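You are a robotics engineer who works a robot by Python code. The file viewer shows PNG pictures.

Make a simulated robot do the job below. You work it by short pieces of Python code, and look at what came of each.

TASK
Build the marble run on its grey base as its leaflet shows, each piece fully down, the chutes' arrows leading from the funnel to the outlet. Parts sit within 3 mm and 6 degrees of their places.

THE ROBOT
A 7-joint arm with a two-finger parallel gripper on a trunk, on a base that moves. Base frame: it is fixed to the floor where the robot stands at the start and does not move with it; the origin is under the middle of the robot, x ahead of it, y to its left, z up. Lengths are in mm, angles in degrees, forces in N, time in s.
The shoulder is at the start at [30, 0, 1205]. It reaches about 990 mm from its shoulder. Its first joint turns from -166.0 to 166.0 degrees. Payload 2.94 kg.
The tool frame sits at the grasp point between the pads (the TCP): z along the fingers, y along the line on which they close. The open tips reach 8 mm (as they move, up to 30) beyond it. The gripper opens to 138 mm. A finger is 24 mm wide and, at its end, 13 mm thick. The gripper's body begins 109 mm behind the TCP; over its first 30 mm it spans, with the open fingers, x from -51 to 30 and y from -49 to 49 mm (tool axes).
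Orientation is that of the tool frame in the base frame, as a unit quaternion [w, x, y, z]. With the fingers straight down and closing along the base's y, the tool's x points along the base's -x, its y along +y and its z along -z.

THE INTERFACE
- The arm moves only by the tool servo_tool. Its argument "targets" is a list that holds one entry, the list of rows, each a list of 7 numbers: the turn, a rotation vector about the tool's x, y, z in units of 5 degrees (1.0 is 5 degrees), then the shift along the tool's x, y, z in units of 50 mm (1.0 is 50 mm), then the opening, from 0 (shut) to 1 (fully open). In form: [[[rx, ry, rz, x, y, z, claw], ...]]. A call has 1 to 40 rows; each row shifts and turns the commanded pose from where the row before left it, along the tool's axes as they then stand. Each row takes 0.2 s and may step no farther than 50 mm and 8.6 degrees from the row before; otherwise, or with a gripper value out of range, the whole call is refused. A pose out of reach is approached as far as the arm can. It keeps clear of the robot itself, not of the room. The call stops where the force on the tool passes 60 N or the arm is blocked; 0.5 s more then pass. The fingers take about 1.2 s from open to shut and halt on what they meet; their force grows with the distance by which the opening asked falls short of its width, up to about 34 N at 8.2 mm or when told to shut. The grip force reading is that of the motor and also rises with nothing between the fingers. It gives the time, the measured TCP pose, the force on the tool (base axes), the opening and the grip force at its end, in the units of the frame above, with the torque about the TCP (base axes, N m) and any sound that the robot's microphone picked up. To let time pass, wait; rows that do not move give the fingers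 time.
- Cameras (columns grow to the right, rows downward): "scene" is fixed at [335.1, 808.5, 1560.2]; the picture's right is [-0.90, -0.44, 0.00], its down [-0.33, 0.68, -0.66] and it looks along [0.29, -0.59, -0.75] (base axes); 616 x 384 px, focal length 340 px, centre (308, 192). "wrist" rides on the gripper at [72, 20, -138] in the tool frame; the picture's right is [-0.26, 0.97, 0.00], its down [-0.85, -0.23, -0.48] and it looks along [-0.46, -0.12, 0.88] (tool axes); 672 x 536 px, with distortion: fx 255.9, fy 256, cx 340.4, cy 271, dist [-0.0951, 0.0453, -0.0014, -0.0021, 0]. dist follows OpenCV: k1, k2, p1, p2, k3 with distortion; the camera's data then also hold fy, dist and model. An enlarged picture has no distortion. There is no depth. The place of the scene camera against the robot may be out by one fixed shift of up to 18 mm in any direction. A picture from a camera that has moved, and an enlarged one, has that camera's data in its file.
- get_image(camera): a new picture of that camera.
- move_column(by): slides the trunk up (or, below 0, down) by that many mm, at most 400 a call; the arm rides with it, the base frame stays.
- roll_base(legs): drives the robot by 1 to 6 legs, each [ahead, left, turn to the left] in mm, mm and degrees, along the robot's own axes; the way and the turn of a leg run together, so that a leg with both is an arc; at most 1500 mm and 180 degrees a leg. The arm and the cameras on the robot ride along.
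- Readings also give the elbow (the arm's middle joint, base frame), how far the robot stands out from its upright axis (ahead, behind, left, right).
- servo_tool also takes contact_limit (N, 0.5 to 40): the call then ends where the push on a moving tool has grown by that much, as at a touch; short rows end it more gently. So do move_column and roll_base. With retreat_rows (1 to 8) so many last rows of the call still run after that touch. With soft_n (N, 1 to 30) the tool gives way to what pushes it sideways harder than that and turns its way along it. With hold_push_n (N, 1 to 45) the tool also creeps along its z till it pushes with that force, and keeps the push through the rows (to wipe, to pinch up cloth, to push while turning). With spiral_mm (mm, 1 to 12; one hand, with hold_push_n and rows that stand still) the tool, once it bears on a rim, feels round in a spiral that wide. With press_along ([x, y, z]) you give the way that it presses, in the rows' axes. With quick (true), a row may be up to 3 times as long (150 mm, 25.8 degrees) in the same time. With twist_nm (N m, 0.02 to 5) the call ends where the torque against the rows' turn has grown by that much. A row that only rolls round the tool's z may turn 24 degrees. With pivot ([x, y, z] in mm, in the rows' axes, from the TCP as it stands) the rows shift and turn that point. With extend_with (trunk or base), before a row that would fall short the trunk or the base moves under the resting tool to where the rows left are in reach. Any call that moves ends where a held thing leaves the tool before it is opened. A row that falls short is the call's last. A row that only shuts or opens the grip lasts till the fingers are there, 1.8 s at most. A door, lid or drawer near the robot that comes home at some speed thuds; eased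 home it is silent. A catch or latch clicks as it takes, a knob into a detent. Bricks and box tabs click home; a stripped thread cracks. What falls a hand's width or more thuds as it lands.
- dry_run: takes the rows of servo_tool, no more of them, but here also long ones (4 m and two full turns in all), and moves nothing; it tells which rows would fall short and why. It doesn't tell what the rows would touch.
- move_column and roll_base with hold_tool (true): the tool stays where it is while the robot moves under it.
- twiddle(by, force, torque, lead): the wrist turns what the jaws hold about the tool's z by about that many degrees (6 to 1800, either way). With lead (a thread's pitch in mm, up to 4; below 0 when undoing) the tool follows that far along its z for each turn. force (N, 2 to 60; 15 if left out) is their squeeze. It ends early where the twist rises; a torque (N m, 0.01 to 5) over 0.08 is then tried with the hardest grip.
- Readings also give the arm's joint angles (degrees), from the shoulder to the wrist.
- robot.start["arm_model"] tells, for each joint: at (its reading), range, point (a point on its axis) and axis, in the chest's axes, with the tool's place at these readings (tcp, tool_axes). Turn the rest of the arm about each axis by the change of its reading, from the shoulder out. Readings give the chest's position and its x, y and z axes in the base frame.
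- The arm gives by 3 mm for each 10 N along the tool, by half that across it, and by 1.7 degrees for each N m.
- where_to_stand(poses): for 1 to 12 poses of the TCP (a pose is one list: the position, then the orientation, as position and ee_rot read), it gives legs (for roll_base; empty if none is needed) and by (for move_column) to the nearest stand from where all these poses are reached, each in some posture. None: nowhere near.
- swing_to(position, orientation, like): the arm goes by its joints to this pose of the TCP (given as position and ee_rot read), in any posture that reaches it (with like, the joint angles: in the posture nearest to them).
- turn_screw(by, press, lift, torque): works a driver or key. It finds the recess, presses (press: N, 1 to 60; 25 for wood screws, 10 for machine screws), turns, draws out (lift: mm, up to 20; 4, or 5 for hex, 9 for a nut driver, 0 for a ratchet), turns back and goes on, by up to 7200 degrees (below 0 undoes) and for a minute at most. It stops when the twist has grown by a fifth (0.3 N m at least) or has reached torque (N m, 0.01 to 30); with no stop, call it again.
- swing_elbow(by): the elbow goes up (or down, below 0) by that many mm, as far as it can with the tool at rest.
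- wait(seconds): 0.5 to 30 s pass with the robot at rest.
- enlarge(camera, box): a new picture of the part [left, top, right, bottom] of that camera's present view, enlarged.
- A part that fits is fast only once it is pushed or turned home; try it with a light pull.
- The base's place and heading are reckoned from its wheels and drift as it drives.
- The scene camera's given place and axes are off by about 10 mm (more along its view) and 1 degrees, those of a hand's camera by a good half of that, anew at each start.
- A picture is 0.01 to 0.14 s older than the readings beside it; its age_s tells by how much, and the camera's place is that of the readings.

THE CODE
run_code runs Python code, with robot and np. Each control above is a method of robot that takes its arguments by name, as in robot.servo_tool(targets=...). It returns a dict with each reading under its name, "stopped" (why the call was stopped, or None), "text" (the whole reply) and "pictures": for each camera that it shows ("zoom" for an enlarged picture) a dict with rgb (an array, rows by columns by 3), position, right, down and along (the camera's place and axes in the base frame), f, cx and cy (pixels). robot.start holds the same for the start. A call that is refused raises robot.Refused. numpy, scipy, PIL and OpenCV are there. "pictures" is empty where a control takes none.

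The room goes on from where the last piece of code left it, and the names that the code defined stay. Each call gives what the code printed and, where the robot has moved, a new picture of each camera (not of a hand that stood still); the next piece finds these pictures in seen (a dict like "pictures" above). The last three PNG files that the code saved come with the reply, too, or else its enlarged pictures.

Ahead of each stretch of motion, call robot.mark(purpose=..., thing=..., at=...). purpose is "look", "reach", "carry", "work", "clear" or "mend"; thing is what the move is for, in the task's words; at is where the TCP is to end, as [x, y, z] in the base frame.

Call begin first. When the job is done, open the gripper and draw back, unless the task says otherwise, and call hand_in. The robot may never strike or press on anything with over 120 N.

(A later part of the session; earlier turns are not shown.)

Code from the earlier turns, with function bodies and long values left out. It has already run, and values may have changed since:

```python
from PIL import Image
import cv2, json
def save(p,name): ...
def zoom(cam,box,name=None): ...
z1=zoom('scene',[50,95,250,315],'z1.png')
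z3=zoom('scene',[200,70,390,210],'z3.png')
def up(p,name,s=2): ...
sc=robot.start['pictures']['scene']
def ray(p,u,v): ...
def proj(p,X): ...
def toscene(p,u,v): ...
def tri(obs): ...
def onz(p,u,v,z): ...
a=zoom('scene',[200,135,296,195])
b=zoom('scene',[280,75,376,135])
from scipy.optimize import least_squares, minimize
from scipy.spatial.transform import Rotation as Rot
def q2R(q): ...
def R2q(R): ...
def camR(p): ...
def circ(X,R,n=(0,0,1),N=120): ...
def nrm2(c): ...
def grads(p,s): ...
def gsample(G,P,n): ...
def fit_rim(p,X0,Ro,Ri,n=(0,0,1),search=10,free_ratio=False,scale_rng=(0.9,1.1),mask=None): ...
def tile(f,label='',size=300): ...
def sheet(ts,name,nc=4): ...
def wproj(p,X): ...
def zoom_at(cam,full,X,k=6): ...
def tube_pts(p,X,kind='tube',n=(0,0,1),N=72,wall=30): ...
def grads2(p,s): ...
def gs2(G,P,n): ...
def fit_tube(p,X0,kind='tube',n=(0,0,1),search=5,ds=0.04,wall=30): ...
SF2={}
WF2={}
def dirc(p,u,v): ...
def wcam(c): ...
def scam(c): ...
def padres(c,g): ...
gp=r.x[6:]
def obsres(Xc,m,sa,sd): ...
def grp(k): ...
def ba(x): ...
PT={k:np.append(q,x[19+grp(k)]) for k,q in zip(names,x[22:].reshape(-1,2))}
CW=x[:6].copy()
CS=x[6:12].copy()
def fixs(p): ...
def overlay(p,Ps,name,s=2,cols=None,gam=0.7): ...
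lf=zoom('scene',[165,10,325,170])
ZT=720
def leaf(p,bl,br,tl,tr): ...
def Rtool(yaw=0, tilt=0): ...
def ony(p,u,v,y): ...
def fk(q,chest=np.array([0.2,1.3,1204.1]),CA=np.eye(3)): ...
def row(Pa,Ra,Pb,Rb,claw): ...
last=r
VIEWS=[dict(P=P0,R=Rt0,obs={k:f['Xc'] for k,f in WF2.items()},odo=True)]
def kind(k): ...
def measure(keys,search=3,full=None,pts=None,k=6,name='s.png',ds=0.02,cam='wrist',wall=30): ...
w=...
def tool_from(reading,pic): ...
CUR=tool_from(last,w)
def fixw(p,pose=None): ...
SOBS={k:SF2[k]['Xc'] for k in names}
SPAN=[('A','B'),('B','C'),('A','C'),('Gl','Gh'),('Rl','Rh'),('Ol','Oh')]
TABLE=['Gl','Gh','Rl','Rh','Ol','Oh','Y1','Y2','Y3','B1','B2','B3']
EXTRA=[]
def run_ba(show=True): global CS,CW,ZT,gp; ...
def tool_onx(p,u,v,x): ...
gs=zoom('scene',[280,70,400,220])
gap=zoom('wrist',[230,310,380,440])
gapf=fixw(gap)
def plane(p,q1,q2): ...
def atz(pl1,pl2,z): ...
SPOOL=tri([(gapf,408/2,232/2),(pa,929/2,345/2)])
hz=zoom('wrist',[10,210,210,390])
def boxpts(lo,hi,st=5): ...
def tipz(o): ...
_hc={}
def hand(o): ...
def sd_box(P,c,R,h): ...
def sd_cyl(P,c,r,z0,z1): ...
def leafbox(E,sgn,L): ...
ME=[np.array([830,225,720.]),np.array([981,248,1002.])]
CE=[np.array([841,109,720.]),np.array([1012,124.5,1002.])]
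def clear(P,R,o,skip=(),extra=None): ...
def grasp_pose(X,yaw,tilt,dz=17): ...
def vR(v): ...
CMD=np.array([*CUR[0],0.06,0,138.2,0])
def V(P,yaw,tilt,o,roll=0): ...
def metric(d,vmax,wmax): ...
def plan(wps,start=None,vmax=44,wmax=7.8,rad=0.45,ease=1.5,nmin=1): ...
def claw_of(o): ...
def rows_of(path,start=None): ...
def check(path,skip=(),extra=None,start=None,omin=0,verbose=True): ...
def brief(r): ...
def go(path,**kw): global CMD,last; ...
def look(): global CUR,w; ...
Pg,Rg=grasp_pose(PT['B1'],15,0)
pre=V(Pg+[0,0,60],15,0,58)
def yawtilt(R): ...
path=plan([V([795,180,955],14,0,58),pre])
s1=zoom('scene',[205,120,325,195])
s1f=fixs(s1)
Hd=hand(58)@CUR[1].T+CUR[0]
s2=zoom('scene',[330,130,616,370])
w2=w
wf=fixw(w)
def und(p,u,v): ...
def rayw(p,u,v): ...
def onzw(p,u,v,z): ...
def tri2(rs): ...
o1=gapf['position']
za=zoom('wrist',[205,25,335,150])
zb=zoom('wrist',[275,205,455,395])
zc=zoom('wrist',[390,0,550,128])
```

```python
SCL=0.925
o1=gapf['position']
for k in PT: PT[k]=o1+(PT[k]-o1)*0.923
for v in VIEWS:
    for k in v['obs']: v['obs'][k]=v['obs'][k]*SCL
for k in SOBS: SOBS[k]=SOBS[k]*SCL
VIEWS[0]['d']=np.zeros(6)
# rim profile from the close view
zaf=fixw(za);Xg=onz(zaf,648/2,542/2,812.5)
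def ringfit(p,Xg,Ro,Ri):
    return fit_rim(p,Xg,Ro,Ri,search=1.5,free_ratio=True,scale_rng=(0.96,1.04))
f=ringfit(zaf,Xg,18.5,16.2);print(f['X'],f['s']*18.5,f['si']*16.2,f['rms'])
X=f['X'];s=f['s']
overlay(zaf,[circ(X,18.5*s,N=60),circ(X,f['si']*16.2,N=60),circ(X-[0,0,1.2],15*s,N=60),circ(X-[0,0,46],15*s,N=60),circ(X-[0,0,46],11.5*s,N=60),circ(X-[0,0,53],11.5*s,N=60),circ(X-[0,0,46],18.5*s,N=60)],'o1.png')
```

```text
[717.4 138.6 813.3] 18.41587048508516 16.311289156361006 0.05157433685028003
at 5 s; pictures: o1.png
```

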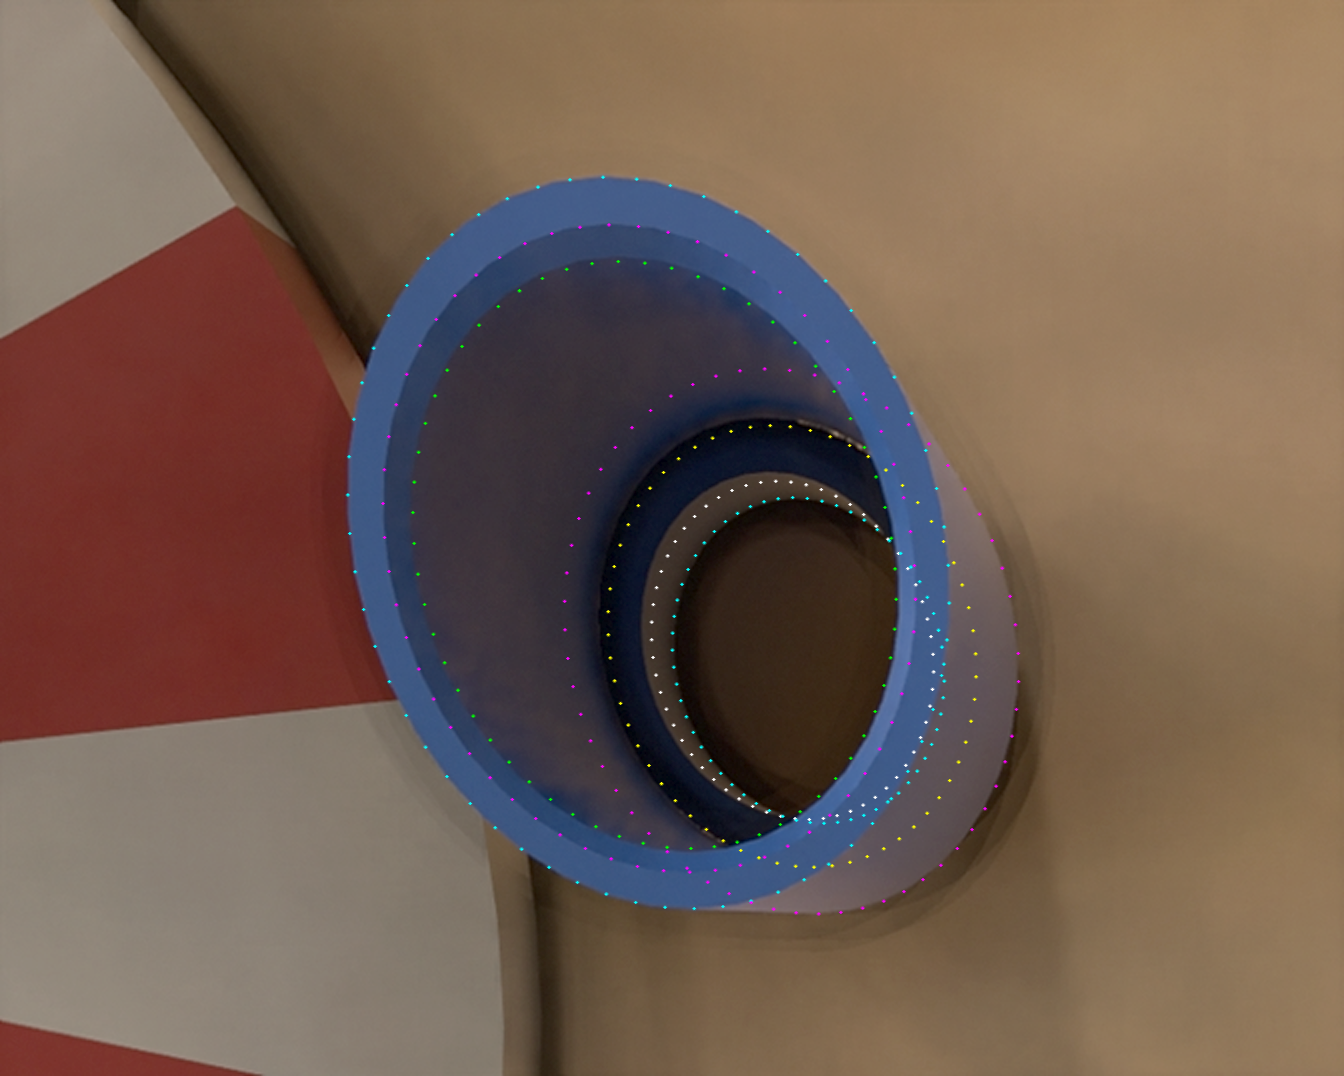

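```python
RO=18.5
def tube_pts(p,X,kind='tube',n=(0,0,1),N=72,wall=30):
    n=np.array(n,float);n/=np.linalg.norm(n)
    o=np.array(p['position']);v=o-X;vp=v-n*(v@n);d=np.linalg.norm(vp);a=vp/d;b=np.cross(n,a)
    def arc(R,z,t0,t1,M):
        t=np.linspace(t0,t1,M,endpoint=False)+(t1-t0)/M/2
        P=X+n*z+R*(np.outer(np.cos(t),a)+np.outer(np.sin(t),b));T=np.outer(-np.sin(t),a)+np.outer(np.cos(t),b)
        return P,T
    if kind=='tube':
        t0=0 if d<v@n else 0.3*np.pi
        L=[arc(RO,0,0,2*np.pi,N),arc(16.38,0,0,2*np.pi,N),arc(15.18,-1.2,t0,2*np.pi-t0,int(N*0.7))]
        if wall and d>RO+1:
            ph=np.arccos(RO/d);zz=np.linspace(-2,-wall,N//4)
            for s in (1,-1):
                L.append((X+RO*(np.cos(ph)*a+s*np.sin(ph)*b)+np.outer(zz,n),np.tile(n,(len(zz),1))))
    else:
        L=[arc(28.6,0,0,2*np.pi,N),arc(25.7,0,0,2*np.pi,N)]
    P=np.vstack([l[0] for l in L]);T=np.vstack([l[1] for l in L])
    c=proj(p,P);t=proj(p,P+0.01*T)-c;nn=np.stack([t[:,1],-t[:,0]],1);nn/=np.linalg.norm(nn,axis=1)[:,None]+1e-12
    return c,nn
def refit(f,Xc,key):
    p=f['p'];return fit_tube(p,np.array(p['position'])+camR(p)@Xc,kind(key),search=0.6,ds=0.0133)['Xc']
for k in SOBS: SOBS[k]=refit(SF2[k],SOBS[k],k)
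for k in WF2: VIEWS[0]['obs'][k]=refit(WF2[k],VIEWS[0]['obs'][k],k)
PT['B1n']=X.copy()
M=measure(['B1n','B2','B3'],search=3,full=w,ds=0.02)
obs={k:f['Xc'] for k,f in M.items()}
def pobs(p,u,v,X): 
    d=np.append(dirc(p,u/2-0.25,v/2-0.25),1);return d/np.linalg.norm(d)*np.linalg.norm(X-p['position'])
PT['Fsp']=np.array([708.3,213.7,870.7]);PT['FcM']=np.array([799.4,240.9,762.8]);PT['FcC']=o1+(np.array([846.9,109,729.2])-o1)*0.923
zbf,zcf=fixw(zb),fixw(zc)
obs['Fsp']=pobs(zcf,668,183,PT['Fsp']);obs['FcM']=pobs(zbf,967,57,PT['FcM']);obs['FcC']=pobs(zbf,247,181,PT['FcC'])
VIEWS.append(dict(P=CUR[0],R=CUR[1],obs=obs,odo=False))
VIEWS[1]['obs'].update(Fsp=pobs(gapf,408,232,PT['Fsp']),FcM=pobs(gapf,684,177,PT['FcM']),FcC=pobs(gapf,381,287,PT['FcC']))
CS[3:]=(o1+(scam(CS)[0]-o1)*0.923)-sc['position']
pa=fixs(a);SOBS.update(Fsp=pobs(pa,929,345,PT['Fsp']),FcM=pobs(pa,574,618,PT['FcM']),FcC=pobs(pa,748,316,PT['FcC']))
Ms=measure(['B1n'],search=4,cam='scene',name='s2.png');SOBS['B1n']=Ms['B1n']['Xc']
TABLE.append('B1n')
def run_ba(show=True):
    global CW,CS,gp,ZT,SZ,LL
    keys=sorted(set(SOBS)|{k for v in VIEWS for k in v['obs']});nk=len(keys);nv=len(VIEWS)
    def f(x,det=None):
        cw,cs,g,zt,zp,L,sz=x[:6],x[6:12],x[12:19],x[19],x[20],x[21],x[22]
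        X=dict(zip(keys,x[23:23+3*nk].reshape(-1,3)));dv=x[23+3*nk:].reshape(-1,6)
        r=list(padres(cw,g)/1.5)+list(cw[:3]/0.6)+list(cw[3:]/4)+list(cs[:3]/1)+list(cs[3:]/20)+[(L-120)/5,sz/0.05]
        sp,sR=scam(cs);cp,cR=wcam(cw)
        for k,m in SOBS.items():
            e=obsres((X[k]-sp)@sR,m*(1+sz),0.25,0.006 if k[0]!='F' else 0.1);r+=e
            if det is not None: det.append(('s',k,np.round(e,1)))
        for i,(v,d) in enumerate(zip(VIEWS,dv)):
            r+=list(d[:3]/([0.08,0.08,0.5] if v['odo'] else 0.08))+list(d[3:]/([5,5,1] if v['odo'] else 0.7))
            Rv=Rot.from_rotvec(np.radians(d[:3])).as_matrix()@v['R']
            for k,m in v['obs'].items():
                e=obsres(((X[k]-v['P']-d[3:])@Rv-cp)@cR,m*(1+sz),0.1+np.linalg.norm(m)*0.0003,0.005 if k[0]!='F' else 0.1);r+=e
                if det is not None: det.append((i,k,np.round(e,1)))
        r+=[(X[k][2]-zt)/0.1 for k in TABLE]+[(X[k][2]-zp)/0.1 for k in 'ABC']
        r+=[(np.linalg.norm(X[a]-X[b])-L)/0.1 for a,b in SPAN]
        for a,b,dz,s in EXTRA:
            if a in X and b in X: r+=list((X[a]-X[b]-[0,0,dz])/s)
        return np.array(r)
    x0=np.concatenate([CW,CS,gp,[PT['Y1'][2],PT['A'][2],120,0],np.ravel([PT[k] for k in keys]),np.ravel([v.get('d',np.zeros(6)) for v in VIEWS])])
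    rb=least_squares(f,x0,loss='soft_l1',x_scale='jac',max_nfev=80);x=rb.x
    CW,CS,gp=x[:6].copy(),x[6:12].copy(),x[12:19].copy();LL,SZ=x[21],x[22]
    for k,q in zip(keys,x[23:23+3*nk].reshape(-1,3)):PT[k]=q.copy()
    for v,d in zip(VIEWS,x[23+3*nk:].reshape(-1,6)):v['d']=d.copy()
    ZT=x[19]-53
    if show:
        print('CW',CW.round(2).tolist(),'CS',CS.round(2).tolist(),'z,L,sz',x[19:23].round(3).tolist(),'rms %.2f'%np.sqrt(np.mean(rb.fun**2)))
        print('sd',np.sqrt(np.diag(np.linalg.inv(rb.jac.T@rb.jac)))[:23].round(2).tolist())
        for v in VIEWS:print(v['d'].round(2).tolist())
        det=[];f(x,det);print([d for d in det if np.abs(d[2]).max()>2.5])
        print({k:PT[k].round(1).tolist() for k in keys})
run_ba()
```

```text
B1n [717.3 138.4 812.4] d [-0.1 -0.2 -0.8] score 0.49
B2 [847.1 202.8 810.6] d [ 1.1  1.  -1.7] score 0.39
B3 [926.8 194.6 811.9] d [ 0.8  0.9 -0.5] score 0.52
B1n [720.4 132.8 807.1] d [ 3.  -5.9 -6.2] score 0.63
CW [-0.12, -0.51, 0.06, -0.5, 5.29, 0.76] CS [-0.2, 0.83, -0.75, -6.24, -0.86, -15.18] z,L,sz [812.933, 813.468, 119.821, -0.005] rms 0.81
sd [0.08, 0.09, 0.11, 0.82, 0.43, 1.76, 0.08, 0.09, 0.11, 1.74, 1.44, 2.37, 0.22, 1.03, 1.27, 1.24, 1.36, 0.69, 0.79, 1.94, 1.95, 0.28, 0.0]
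[-0.01, -0.01, 0.02, -0.08, 1.21, 0.31]
[-0.05, 0.01, 0.0, 0.01, 0.03, -0.2]
[0.04, -0.02, 0.0, 0.0, -0.05, 0.06]
[('s', 'FcC', array([-5. , -0.6,  0.1])), (0, 'Gh', array([ 0.2,  0.2, -2.7])), (0, 'Y1', array([-0.7, -0. , -2.7]))]
{'A': [463.2, 573.9, 813.5], 'B': [573.8, 527.9, 813.5], 'B1': [784.8, 191.8, 812.9], 'B1n': [717.3, 138.4, 813.0], 'B2': [845.8, 202.5, 812.9], 'B3': [925.8, 194.6, 812.9], 'C': [478.6, 455.1, 813.5], 'F': [766.5, -118.2, 803.6], 'FcC': [816.5, 131.8, 764.6], 'FcM': [798.5, 241.6, 764.5], 'Fsp': [708.2, 214.2, 871.1], 'Gh': [554.2, 216.5, 812.9], 'Gl': [500.5, 323.6, 812.9], 'Oh': [704.8, -314.7, 812.9], 'Ol': [691.9, -195.6, 812.9], 'Rh': [599.4, 361.6, 812.9], 'Rl': [616.3, 242.9, 812.9], 'Y1': [652.0, 497.9, 812.9], 'Y2': [707.3, 353.3, 812.9], 'Y3': [486.4, 116.9, 812.9]}
at 5 s; pictures: s.png, s2.png
```

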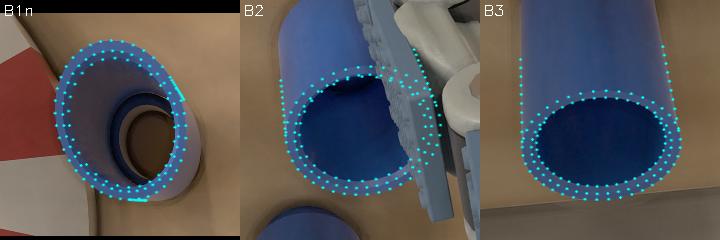

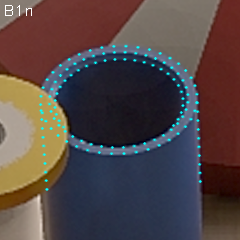

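```python
def vpose(i):
    v=VIEWS[i];return v['P']+v['d'][3:],Rot.from_rotvec(np.radians(v['d'][:3])).as_matrix()@v['R']
gapf=fixw(gap,vpose(1));hzf=fixw(hz,vpose(1));zbf=fixw(zb,vpose(2));wf=fixw(w2,vpose(2));lff=fixs(lf);z1f=fixs(z1);pa=fixs(a);pbf=fixs(b);gsf=fixs(gs);s1f=fixs(s1);z3f=fixs(z3)
print('roof before/after',toscene(a,1215/2,23/2),toscene(s1,921/2,173/2),'spool',toscene(a,929/2,345/2),toscene(s1,692/2,430/2))
def planew(p,q1,q2):
    n=np.cross(rayw(p,*q1),rayw(p,*q2));n/=np.linalg.norm(n);return n,n@p['position']
def line_fit(pls):
    out=[]
    for z in (760,1020):
        A=np.array([p[0][:2] for p in pls]);b_=np.array([p[1]-p[0][2]*z for p in pls]);x=np.linalg.lstsq(A,b_,rcond=None)[0];out.append(np.append(x,z));print(out[-1],A@x-b_)
    return out
ME=line_fit([plane(gapf,(684/2,177/2),(784/2,940/2)),plane(z1f,(427,154),(316,15)),plane(zbf,(967/2,57/2),(1310/2,1070/2))])
CE=line_fit([plane(gapf,(381/2,287/2),(408/2,1003/2)),plane(lff,(681/2,717/2),(401/2,340/2)),plane(zbf,(247/2,181/2),(220/2,1070/2))])
LM=leaf(z1f,(297,375),(427,154),(100,235),(316,15));LC=leaf(lff,(681/2,717/2),(876/2,398/2),(401/2,340/2),(685/2,55/2));print(LM,LC)
bm=leafbox(ME,1,LM);bc=leafbox(CE,-1,LC);bm=(ME[0]/2+ME[1]/2+bm[1][:,0]*212,bm[1],np.array([212,bm[2][1],3]));bc=(CE[0]/2+CE[1]/2+bc[1][:,0]*212,bc[1],np.array([212,bc[2][1],3]))
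SPOOL=[PT['Fsp']]
roof=tri2([(s1f['position'],ray(s1f,921/2,173/2)),(wf['position'],rayw(wf,60,119))]);print('roof',roof,[np.linalg.norm((onzw(wf,*q,768)-roof[0])[:2]) for q in [(252,150),(165,236)]])
pole=tri([(pbf,1092/2,478/2),(hzf,423/2,590/2)]);d=ray(gsf,777/2,25/2);o=gsf['position'];t=((pole[0]-o)[:2]@d[:2])/(d[:2]@d[:2]);print(pole,'poletop',o+t*d)
fin=tri([(pbf,521/2,281/2),(hzf,717/2,922/2)]);print('finial',fin)
print('horses',[onz(hzf,u/2,v/2,857) for u,v in [(753,286),(948,492),(513,392),(717,587)]],[onz(hzf,u/2,v/2,770) for u,v in [(985,66),(1213,378),(605,245)]],'tail',onz(hzf,950/2,180/2,825))
print('back edge',onz(gapf,420/2,712/2,ZT),'carousel rim',onz(pbf,792/2,550/2,765))
OB={'leafM':lambda P:sd_box(P,*bm),'leafC':lambda P:sd_box(P,*bc),'spool':lambda P:sd_cyl(P,SPOOL[0],19.5,700,872),
 'roof':lambda P:np.minimum(np.minimum(sd_cyl(P,roof[0],80,700,778),sd_cyl(P,roof[0],45,700,795)),sd_cyl(P,roof[0],14,700,roof[0][2])),'pole':lambda P:sd_cyl(P,pole[0],6,700,958),'carousel':lambda P:sd_cyl(P,pole[0],82,700,805),
 'finial':lambda P:sd_cyl(P,fin[0],15,700,795),'horses':lambda P:sd_box(P,np.array([528,-5,800]),Rot.from_euler('z',7,degrees=True).as_matrix(),np.array([55,92,58])),
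 'table':lambda P:P[:,2]-ZT,'wall':lambda P:1030-P@np.array([0.992,0.125,0])}
for k in TABLE+['A','B','C']:
    if k!='B1': OB[k]=(lambda k:lambda P:sd_cyl(P,PT[k],18.5,700,PT[k][2]))(k)
OB['F']=lambda P:sd_cyl(P,PT['F'],29,700,PT['F'][2])
_hc.clear();P2,R2=vpose(2)
overlay(s1f,[np.vstack([circ(PT[k],18.5,N=40) for k in ('B1n','B2','B3')]+[circ(SPOOL[0],18.5,N=40)]),(hand(58)@R2.T+P2)[::5],np.vstack([np.linspace(*ME,100),np.linspace(*CE,100)])],'o1.png')
overlay(wf,[np.vstack([circ(PT[k],18.5,N=40) for k in ('B1n','B2','B3')]+[circ(SPOOL[0],18.5,N=40)]),np.vstack([np.linspace(*ME,60)[:25],np.linspace(*CE,60)[:25]]),np.array([[x,y,z] for x in(-11.5,11.5) for y in (-29,29) for z in (29.5,-4.5)])@R2.T+P2],'o2.png')
print({k:round(f(hand(58)@R2.T+P2).min(),1) for k,f in OB.items()})
print(clear(*[CMD[:3],vR(CMD)],58))
```

```text
roof before/after (294.79590382493564, 136.79281445384333) (294.77667509481665, 136.8995575221239) spool (272.45051029790363, 161.95091485840382) (272.4122629582806, 161.9984829329962)
[796.  241.4 760. ] [ 0.2 -0.2 -0.1]
[ 940.6  261.8 1020. ] [ 0.8 -0.7 -0.3]
[808.8 132.6 760. ] [ 0.9 -0.5 -0.4]
[ 958.6  152.  1020. ] [-0.7  0.4  0.3]
[array([743. , 655.9, 760.9]), array([801.4, 238.6, 760.9]), array([ 890.1,  676.5, 1022.6]), array([ 945.2,  258.7, 1020.7])] [array([817.4, 126.7, 760.9]), array([ 869.2, -285.9,  760.9]), array([ 968.9,  145.7, 1020. ]), array([1018.1, -267.2, 1022.6])]
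roof (array([729.7,  31. , 817.6]), [np.float64(0.0), np.float64(0.0)]) [np.float64(83.11317706947116), np.float64(83.05559578134041)]
(array([ 567.9, -213.1,  808.5]), array([0.8, 0.8])) poletop [ 567.6 -213.2  956.9]
finial (array([ 760.6, -252.7,  792.9]), array([0.4, 0.4]))
horses [array([483.7,  37.5, 857. ]), array([561.4,  48.7, 857. ]), array([494.9, -55.8, 857. ]), array([574. , -46.3, 857. ])] [array([453.8,  73.9, 770. ]), array([579.7,  85.1, 770. ]), array([475.1, -92.7, 770. ])] tail [475.9  85.3 825. ]
back edge [1030.3   55.1  759.9] carousel rim [ 649.4 -201.3  765. ]
{'leafM': np.float64(29.0), 'leafC': np.float64(-2.5), 'spool': np.float64(59.7), 'roof': np.float64(53.1), 'pole': np.float64(387.0), 'carousel': np.float64(332.5), 'finial': np.float64(362.2), 'horses': np.float64(189.8), 'table': np.float64(42.7), 'wall': np.float64(146.3), 'Gl': np.float64(277.8), 'Gh': np.float64(207.9), 'Rl': np.float64(158.3), 'Rh': np.float64(223.2), 'Ol': np.float64(319.5), 'Oh': np.float64(428.2), 'Y1': np.float64(297.9), 'Y2': np.float64(144.8), 'Y3': np.float64(262.3), 'B2': np.float64(7.6), 'B3': np.float64(85.5), 'B1n': np.float64(75.4), 'A': np.float64(463.4), 'B': np.float64(363.1), 'C': np.float64(367.0), 'F': np.float64(214.7)}
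(np.float64(-2.830917863785888), 'leafC')
at 5 s; pictures: o1.png, o2.png
```

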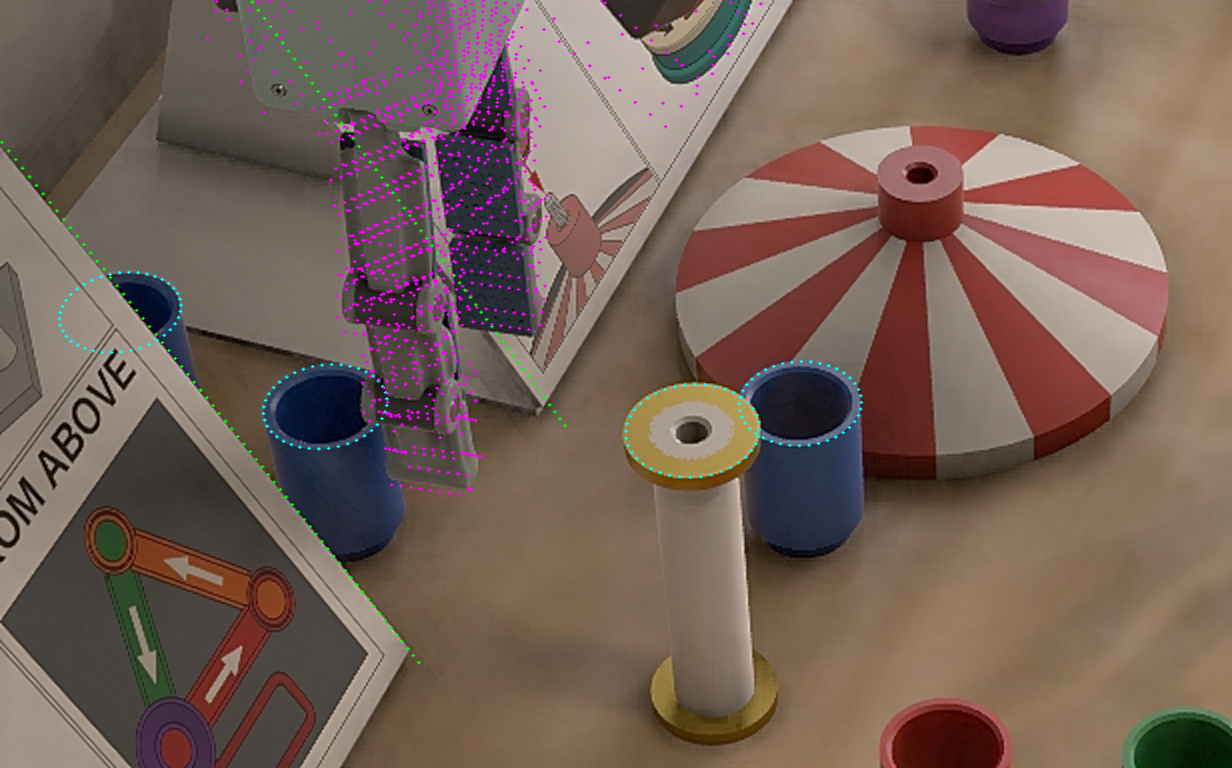

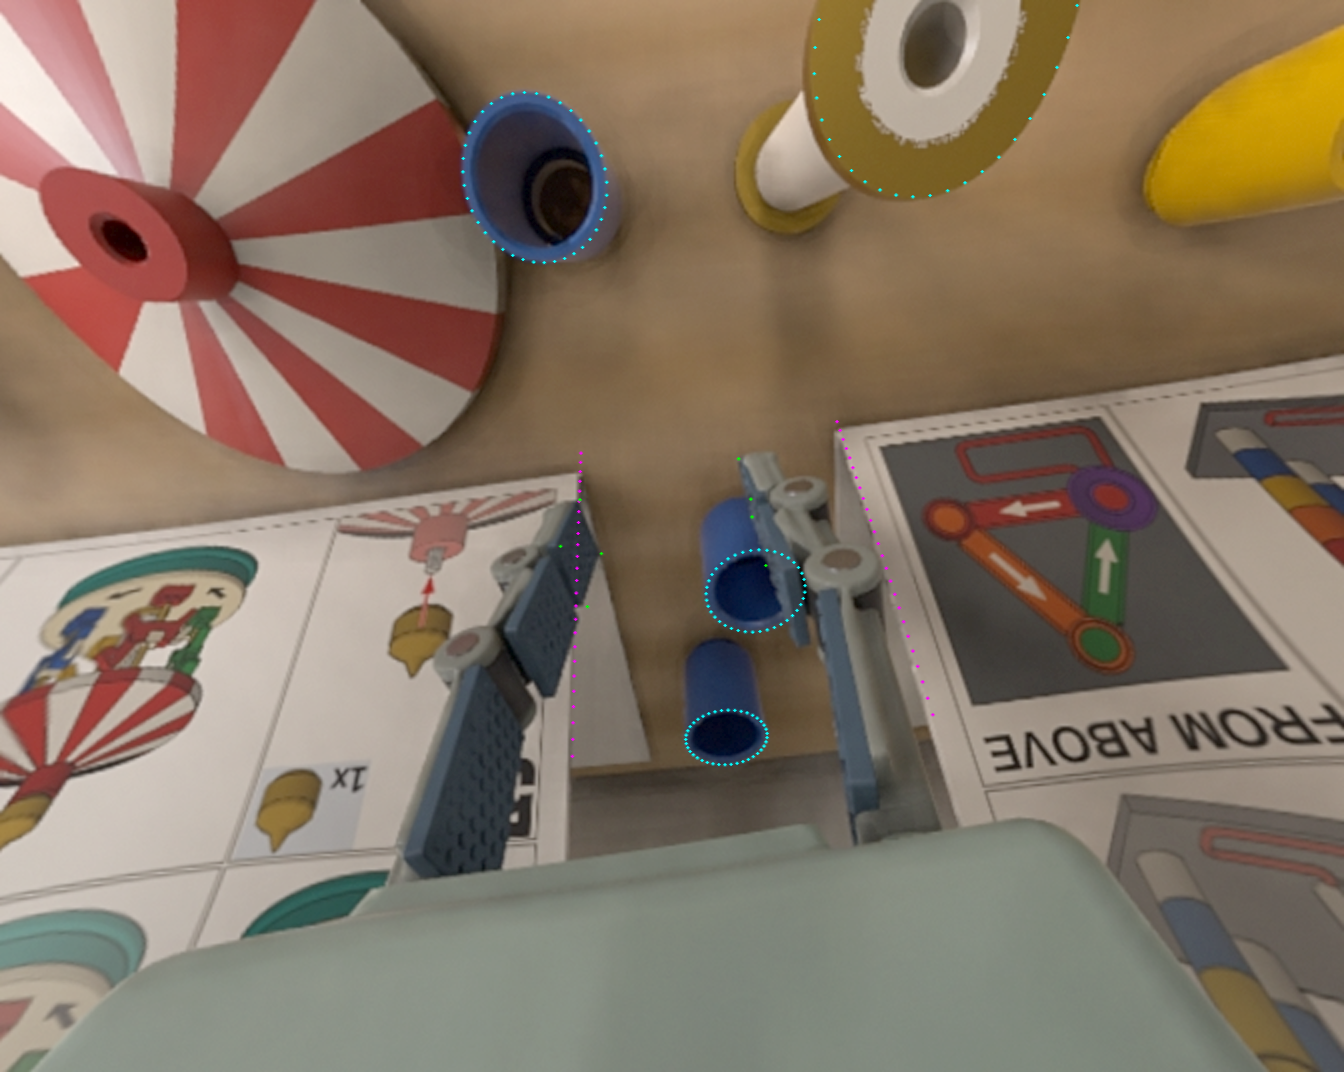

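```python
print('leaflet corner before/after',toscene(a,748/2,316/2),toscene(s1,541/2,411/2))
def grasp_pose(X,yaw,tilt,dz=15):
    R=Rtool(yaw,tilt);return np.array(X)-[0,0,dz]-R[:,2]*13,R
OB['roof']=lambda P:np.minimum(np.maximum(sd_cyl(P,roof[0],84,700,830),(P[:,2]-(772+(84-np.linalg.norm(P[:,:2]-roof[0][:2],axis=1))*0.42))*0.92),sd_cyl(P,roof[0],14,700,roof[0][2]))
for k,skip,yaws in (('B1n',['B1n'],(15,30,45,60,75,90)),('B2',['B1n','B2'],(8,20,35,45,55,65,80,95)),('B3',['B1n','B2','B3'],(-6,-3,0,2,4,6,8))):
    print(k)
    for tilt in (0,10,20,30,40,45):
        print(tilt,[(yaw,)+tuple((round(c[0]),c[1]) for c in [clear(*grasp_pose(PT[k],yaw,tilt),46,skip+['table'])]) for yaw in yaws])
```

```text
leaflet corner before/after (258.30884516366314, 159.68512320706142) (257.66542351453853, 160.1429203539823)
B1n
0 [(15, (3, 'roof')), (30, (3, 'roof')), (45, (4, 'roof')), (60, (7, 'roof')), (75, (10, 'roof')), (90, (13, 'roof'))]
10 [(15, (1, 'roof')), (30, (2, 'roof')), (45, (3, 'roof')), (60, (6, 'roof')), (75, (10, 'roof')), (90, (15, 'roof'))]
20 [(15, (0, 'roof')), (30, (1, 'roof')), (45, (3, 'roof')), (60, (6, 'roof')), (75, (11, 'roof')), (90, (17, 'roof'))]
30 [(15, (0, 'roof')), (30, (1, 'roof')), (45, (4, 'roof')), (60, (7, 'roof')), (75, (13, 'roof')), (90, (19, 'roof'))]
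40 [(15, (0, 'roof')), (30, (-11, 'horses')), (45, (-5, 'horses')), (60, (3, 'horses')), (75, (15, 'roof')), (90, (20, 'roof'))]
45 [(15, (1, 'roof')), (30, (-23, 'horses')), (45, (-17, 'horses')), (60, (-9, 'horses')), (75, (16, 'roof')), (90, (20, 'roof'))]
B2
0 [(8, (-2, 'leafM')), (20, (-2, 'leafM')), (35, (1, 'leafM')), (45, (3, 'leafM')), (55, (6, 'leafM')), (65, (11, 'leafM')), (80, (6, 'leafM')), (95, (14, 'leafM'))]
10 [(8, (-2, 'leafM')), (20, (2, 'leafM')), (35, (2, 'leafM')), (45, (4, 'leafM')), (55, (9, 'leafM')), (65, (13, 'leafM')), (80, (7, 'leafC')), (95, (7, 'leafC'))]
20 [(8, (2, 'leafM')), (20, (2, 'leafM')), (35, (3, 'leafM')), (45, (6, 'leafM')), (55, (5, 'leafC')), (65, (6, 'leafC')), (80, (5, 'leafC')), (95, (-3, 'leafC'))]
30 [(8, (-2, 'spool')), (20, (2, 'spool')), (35, (4, 'leafM')), (45, (2, 'leafC')), (55, (-1, 'leafC')), (65, (-1, 'leafC')), (80, (-3, 'leafC')), (95, (-3, 'leafC'))]
40 [(8, (-7, 'spool')), (20, (3, 'spool')), (35, (6, 'leafM')), (45, (0, 'leafC')), (55, (-3, 'leafC')), (65, (-2, 'leafC')), (80, (-3, 'leafC')), (95, (-3, 'leafC'))]
45 [(8, (-5, 'spool')), (20, (-4, 'spool')), (35, (5, 'leafC')), (45, (-2, 'leafC')), (55, (-2, 'leafC')), (65, (-3, 'leafC')), (80, (-3, 'leafC')), (95, (-3, 'leafC'))]
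B3
0 [(-6, (-3, 'leafC')), (-3, (-3, 'leafC')), (0, (-2, 'leafC')), (2, (-3, 'leafC')), (4, (-3, 'leafC')), (6, (-3, 'leafC')), (8, (-3, 'leafC'))]
10 [(-6, (-2, 'leafC')), (-3, (-2, 'leafC')), (0, (-2, 'leafC')), (2, (-3, 'leafC')), (4, (-2, 'leafC')), (6, (-3, 'leafC')), (8, (-3, 'leafC'))]
20 [(-6, (2, 'leafC')), (-3, (1, 'leafC')), (0, (0, 'leafC')), (2, (-1, 'leafC')), (4, (-1, 'leafC')), (6, (-2, 'leafC')), (8, (-3, 'leafC'))]
30 [(-6, (3, 'leafM')), (-3, (6, 'leafM')), (0, (4, 'leafC')), (2, (3, 'leafC')), (4, (1, 'leafC')), (6, (0, 'leafC')), (8, (-2, 'leafC'))]
40 [(-6, (4, 'leafM')), (-3, (3, 'spool')), (0, (2, 'spool')), (2, (3, 'spool')), (4, (3, 'spool')), (6, (4, 'spool')), (8, (2, 'leafC'))]
45 [(-6, (3, 'leafM')), (-3, (-1, 'spool')), (0, (-2, 'spool')), (2, (-2, 'spool')), (4, (-1, 'spool')), (6, (-1, 'spool')), (8, (-1, 'spool'))]
at 5 s; pictures: none, as the robot has not moved
```

```python
a2=zoom('scene',[200,135,296,195])
Image.fromarray(np.vstack([np.hstack([cv2.resize(np.ascontiguousarray(x['rgb'][40:200,290:450]),None,fx=4,fy=4,interpolation=cv2.INTER_CUBIC) for x in (a,a2)])])).save('cmp.png')
best=[]
for yaw in (60,65,68,72):
    for tilt in (0,5,8,12):
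        Pg,Rg=grasp_pose(PT['B2'],yaw,tilt)
        c=min(clear(Pg+[0,0,h],Rg,47,['B2','table']) for h in (0,10,20,30,45));best.append((round(c[0],1),c[1],yaw,tilt))
print(sorted(best)[::-1][:6])
Pg,Rg=grasp_pose(PT['B2'],68,5)
pre=V(Pg+[0,0,44],68,5,47)
path=plan([V([812,184,862],24,0,52),V([828,196,866],55,3,48),pre],wmax=7,vmax=25);check(path);print(path)
print(robot.dry_run(targets=[rows_of(path)])['text'])
```

```text
[(np.float64(15.1), 'leafM', 68, 5), (np.float64(14.6), 'leafC', 72, 5), (np.float64(14.4), 'leafM', 68, 8), (np.float64(13.9), 'leafC', 72, 8), (np.float64(13.7), 'leafM', 65, 5), (np.float64(13.5), 'leafM', 68, 12)]
10 rows; clearance [(-3, 'leafC'), (3, 'leafC'), (12, 'leafC'), (18, 'leafC'), (18, 'leafC'), (20, 'leafC'), (19, 'leafC'), (18, 'B2'), (14, 'B2'), (13, 'B2')]
[[815.9 173.5 839.3  17.1   0.   56.6   0. ]
 [814.2 180.6 853.5  22.8   0.1  53.6   0. ]
 [814.9 185.6 861.7  29.1   0.5  51.5   0. ]
 [817.8 188.4 863.5  35.3   1.1  50.5   0. ]
 [821.1 190.8 864.3  41.6   1.7  49.7   0. ]
 [824.7 193.2 864.6  47.8   2.3  49.    0. ]
 [829.5 195.7 863.4  54.    3.   48.3   0. ]
 [835.7 198.2 860.6  60.2   3.9  47.6   0. ]
 [842.6 200.6 856.6  65.9   4.7  47.2   0. ]
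 [845.4 201.5 854.9  68.    5.   47.    0. ]]
every row is in reach
at 5 s; pictures: scene, wrist, cmp.png
```

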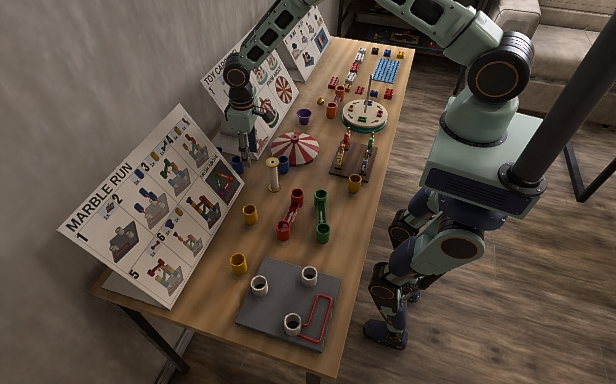

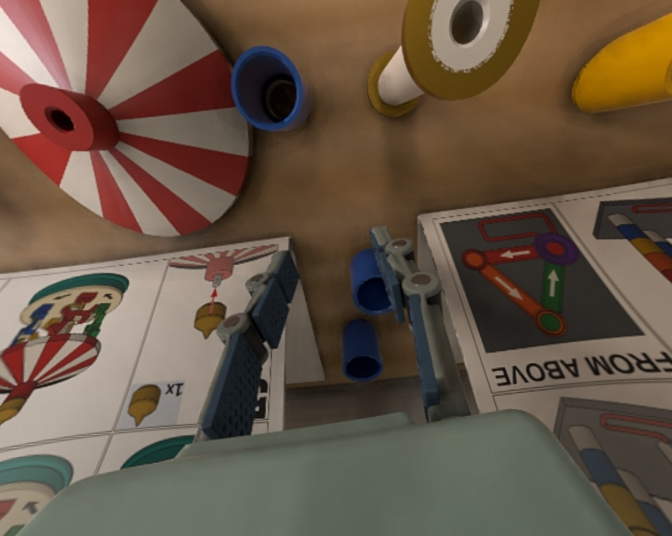

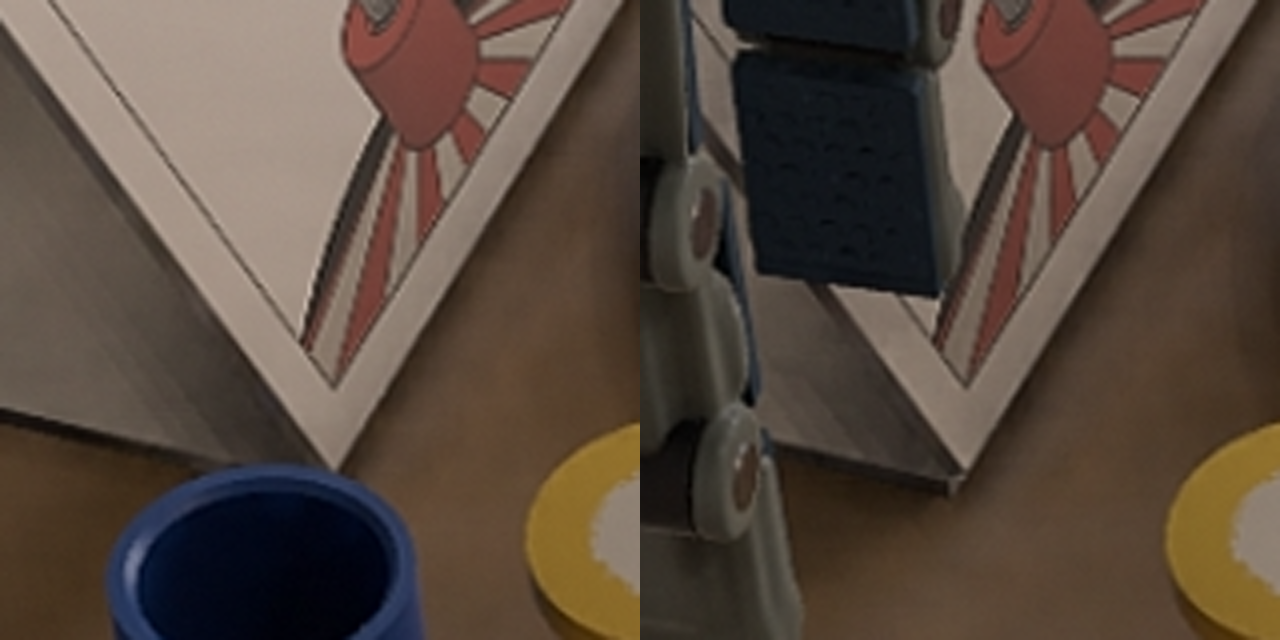

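```python
path=plan([V([806,182,862],22,0,52),V([828,196,866],55,3,48),pre],wmax=7,vmax=25);check(path)
robot.mark(purpose="reach",thing="middle blue tube",at=Pg.round().tolist())
go(path);look()
M=measure(['B2','B3','Y2'],search=3,full=w,ds=0.02)
```

```text
10 rows; clearance [(-3, 'leafC'), (3, 'leafC'), (14, 'leafC'), (19, 'leafC'), (19, 'leafC'), (20, 'leafC'), (19, 'leafC'), (18, 'B2'), (14, 'B2'), (13, 'B2')]
t 8.0 stop: None pos [845.4, 200.5, 854.6] cmd [845.4, 201.5, 854.9, 68.0, 5.0, 47.0, 0.0] F [0.8, 0.6, 0.2] M [0.01, -0.02, -0.01] open 46.8 grip 0.1 q [10.2, 67.0, 35.7, 74.1, -39.0, 48.1, -35.5] chest [214.9, 71.4, 1204.3]
["joints allow a turn about the tool's z of: [260.0, -150.0]"]
tool [845.7 201.1 854.4] -cmd [ 0.3 -0.4 -0.5] [68.08, 5.16, -0.13] cp [  71.3   19.7 -138. ]
B2 [846.1 203.8 812.2] d [ 0.3  1.3 -0.7] score 0.52
B3 [927.4 196.2 810.8] d [ 1.6  1.6 -2.1] score 0.33
Y2 [707.1 355.2 812.3] d [-0.2  2.  -0.6] score 0.59
at 8 s; pictures: scene, wrist, s.png
```

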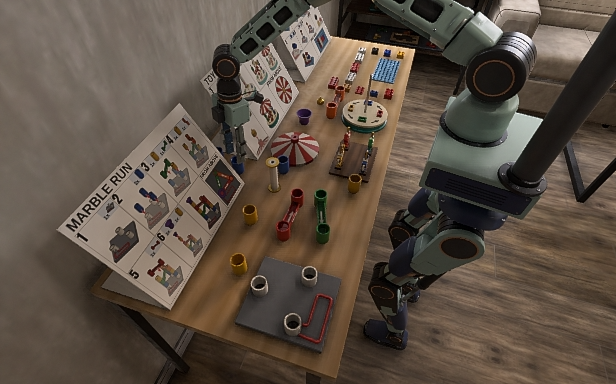

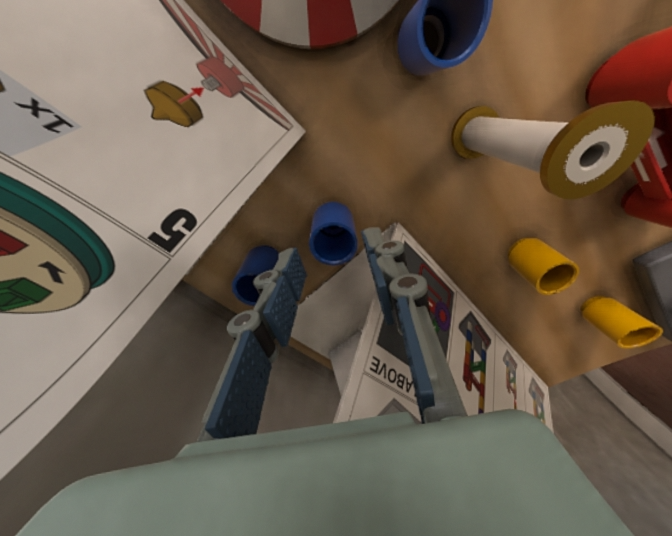

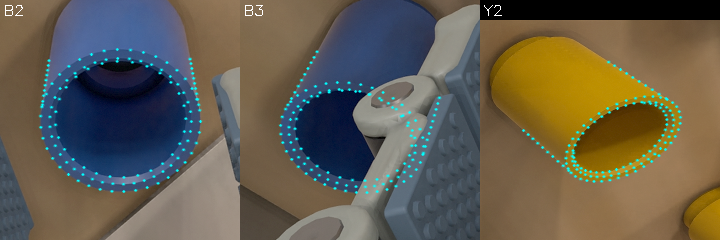

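```python
M.update(measure(['Y1'],search=3,full=w,name=None))
def addview(M,keys=None):
    VIEWS.append(dict(P=CUR[0].copy(),R=CUR[1].copy(),obs={k:f['Xc'] for k,f in M.items() if keys is None or k in keys},odo=False))
addview(M,['B2','Y1','Y2']);SOBS.pop('FcC');VIEWS[1]['obs'].pop('FcC');VIEWS[2]['obs'].pop('FcC')
run_ba();w3=w
ze=zoom('wrist',[0,100,340,490]);up(ze,'ze.png')
zf=zoom('wrist',[300,200,440,440]);up(zf,'zf.png')
Pv,Rv=vpose(3);OFF=Pv-CMD[:3];print('off',OFF)
Pg,Rg=grasp_pose(PT['B2'],68,5)
g=V(Pg-OFF,68,5,47)
path=plan([g],vmax=16);check(path,['B2'])
robot.mark(purpose="reach",thing="middle blue tube",at=Pg.round().tolist())
gc=g.copy();gc[5]=28
go(np.vstack([path,gc,gc]))
```

```text
Y1 [651.2 500.1 812.7] d [-0.8  2.2 -0.3] score 0.62
CW [-0.1, -0.5, 0.05, -0.18, 5.42, 0.14] CS [-0.22, 0.88, -0.74, -6.02, -0.65, -14.6] z,L,sz [813.641, 814.163, 119.799, -0.005] rms 0.73
sd [0.07, 0.08, 0.1, 0.67, 0.4, 1.54, 0.07, 0.09, 0.1, 1.68, 1.41, 2.21, 0.21, 1.03, 1.25, 1.22, 1.3, 0.59, 0.66, 1.57, 1.59, 0.26, 0.0]
[0.0, -0.01, 0.03, 0.02, 1.15, 0.37]
[-0.05, 0.0, 0.0, 0.06, 0.07, -0.19]
[0.04, -0.03, 0.03, 0.1, 0.2, 0.08]
[-0.02, -0.01, -0.02, -0.15, -0.31, -0.05]
[(0, 'Gh', array([ 0.2,  0.2, -2.7])), (0, 'Y1', array([-0.7, -0.1, -2.7]))]
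{'A': [462.8, 574.0, 814.2], 'B': [573.5, 528.0, 814.2], 'B1': [784.4, 192.1, 813.6], 'B1n': [717.1, 138.6, 813.7], 'B2': [845.4, 202.8, 813.6], 'B3': [925.5, 194.9, 813.6], 'C': [478.3, 455.2, 814.2], 'F': [766.1, -117.8, 804.5], 'FcM': [798.1, 241.8, 765.2], 'Fsp': [707.9, 214.4, 871.7], 'Gh': [553.9, 216.6, 813.6], 'Gl': [500.2, 323.7, 813.6], 'Oh': [704.6, -314.6, 813.6], 'Ol': [691.7, -195.5, 813.7], 'Rh': [599.1, 361.7, 813.6], 'Rl': [616.0, 243.1, 813.6], 'Y1': [651.5, 498.0, 813.7], 'Y2': [707.1, 353.4, 813.6], 'Y3': [486.2, 117.0, 813.6]}
off [ 0.2 -0.7 -0.5]
5 rows; clearance [(19, 'leafM'), (16, 'leafM'), (14, 'leafM'), (14, 'leafM'), (14, 'leafM')]
t 10.4 stop: None pos [845.2, 201.5, 811.2] cmd [844.8, 202.4, 812.1, 68.0, 5.0, 28.0, 0.0] F [-0.1, 0.1, -1.4] M [-0.02, 0.01, -0.02] open 36.5 grip 33.5 q [9.4, 71.8, 34.8, 72.0, -41.3, 45.7, -34.7] chest [213.2, 72.0, 1203.6]
['mean force: [-0.01, 0.01, -0.02]', "joints allow a turn about the tool's z of: [260.0, -150.0]"]
at 10 s; pictures: scene, wrist, ze.png, zf.png
```

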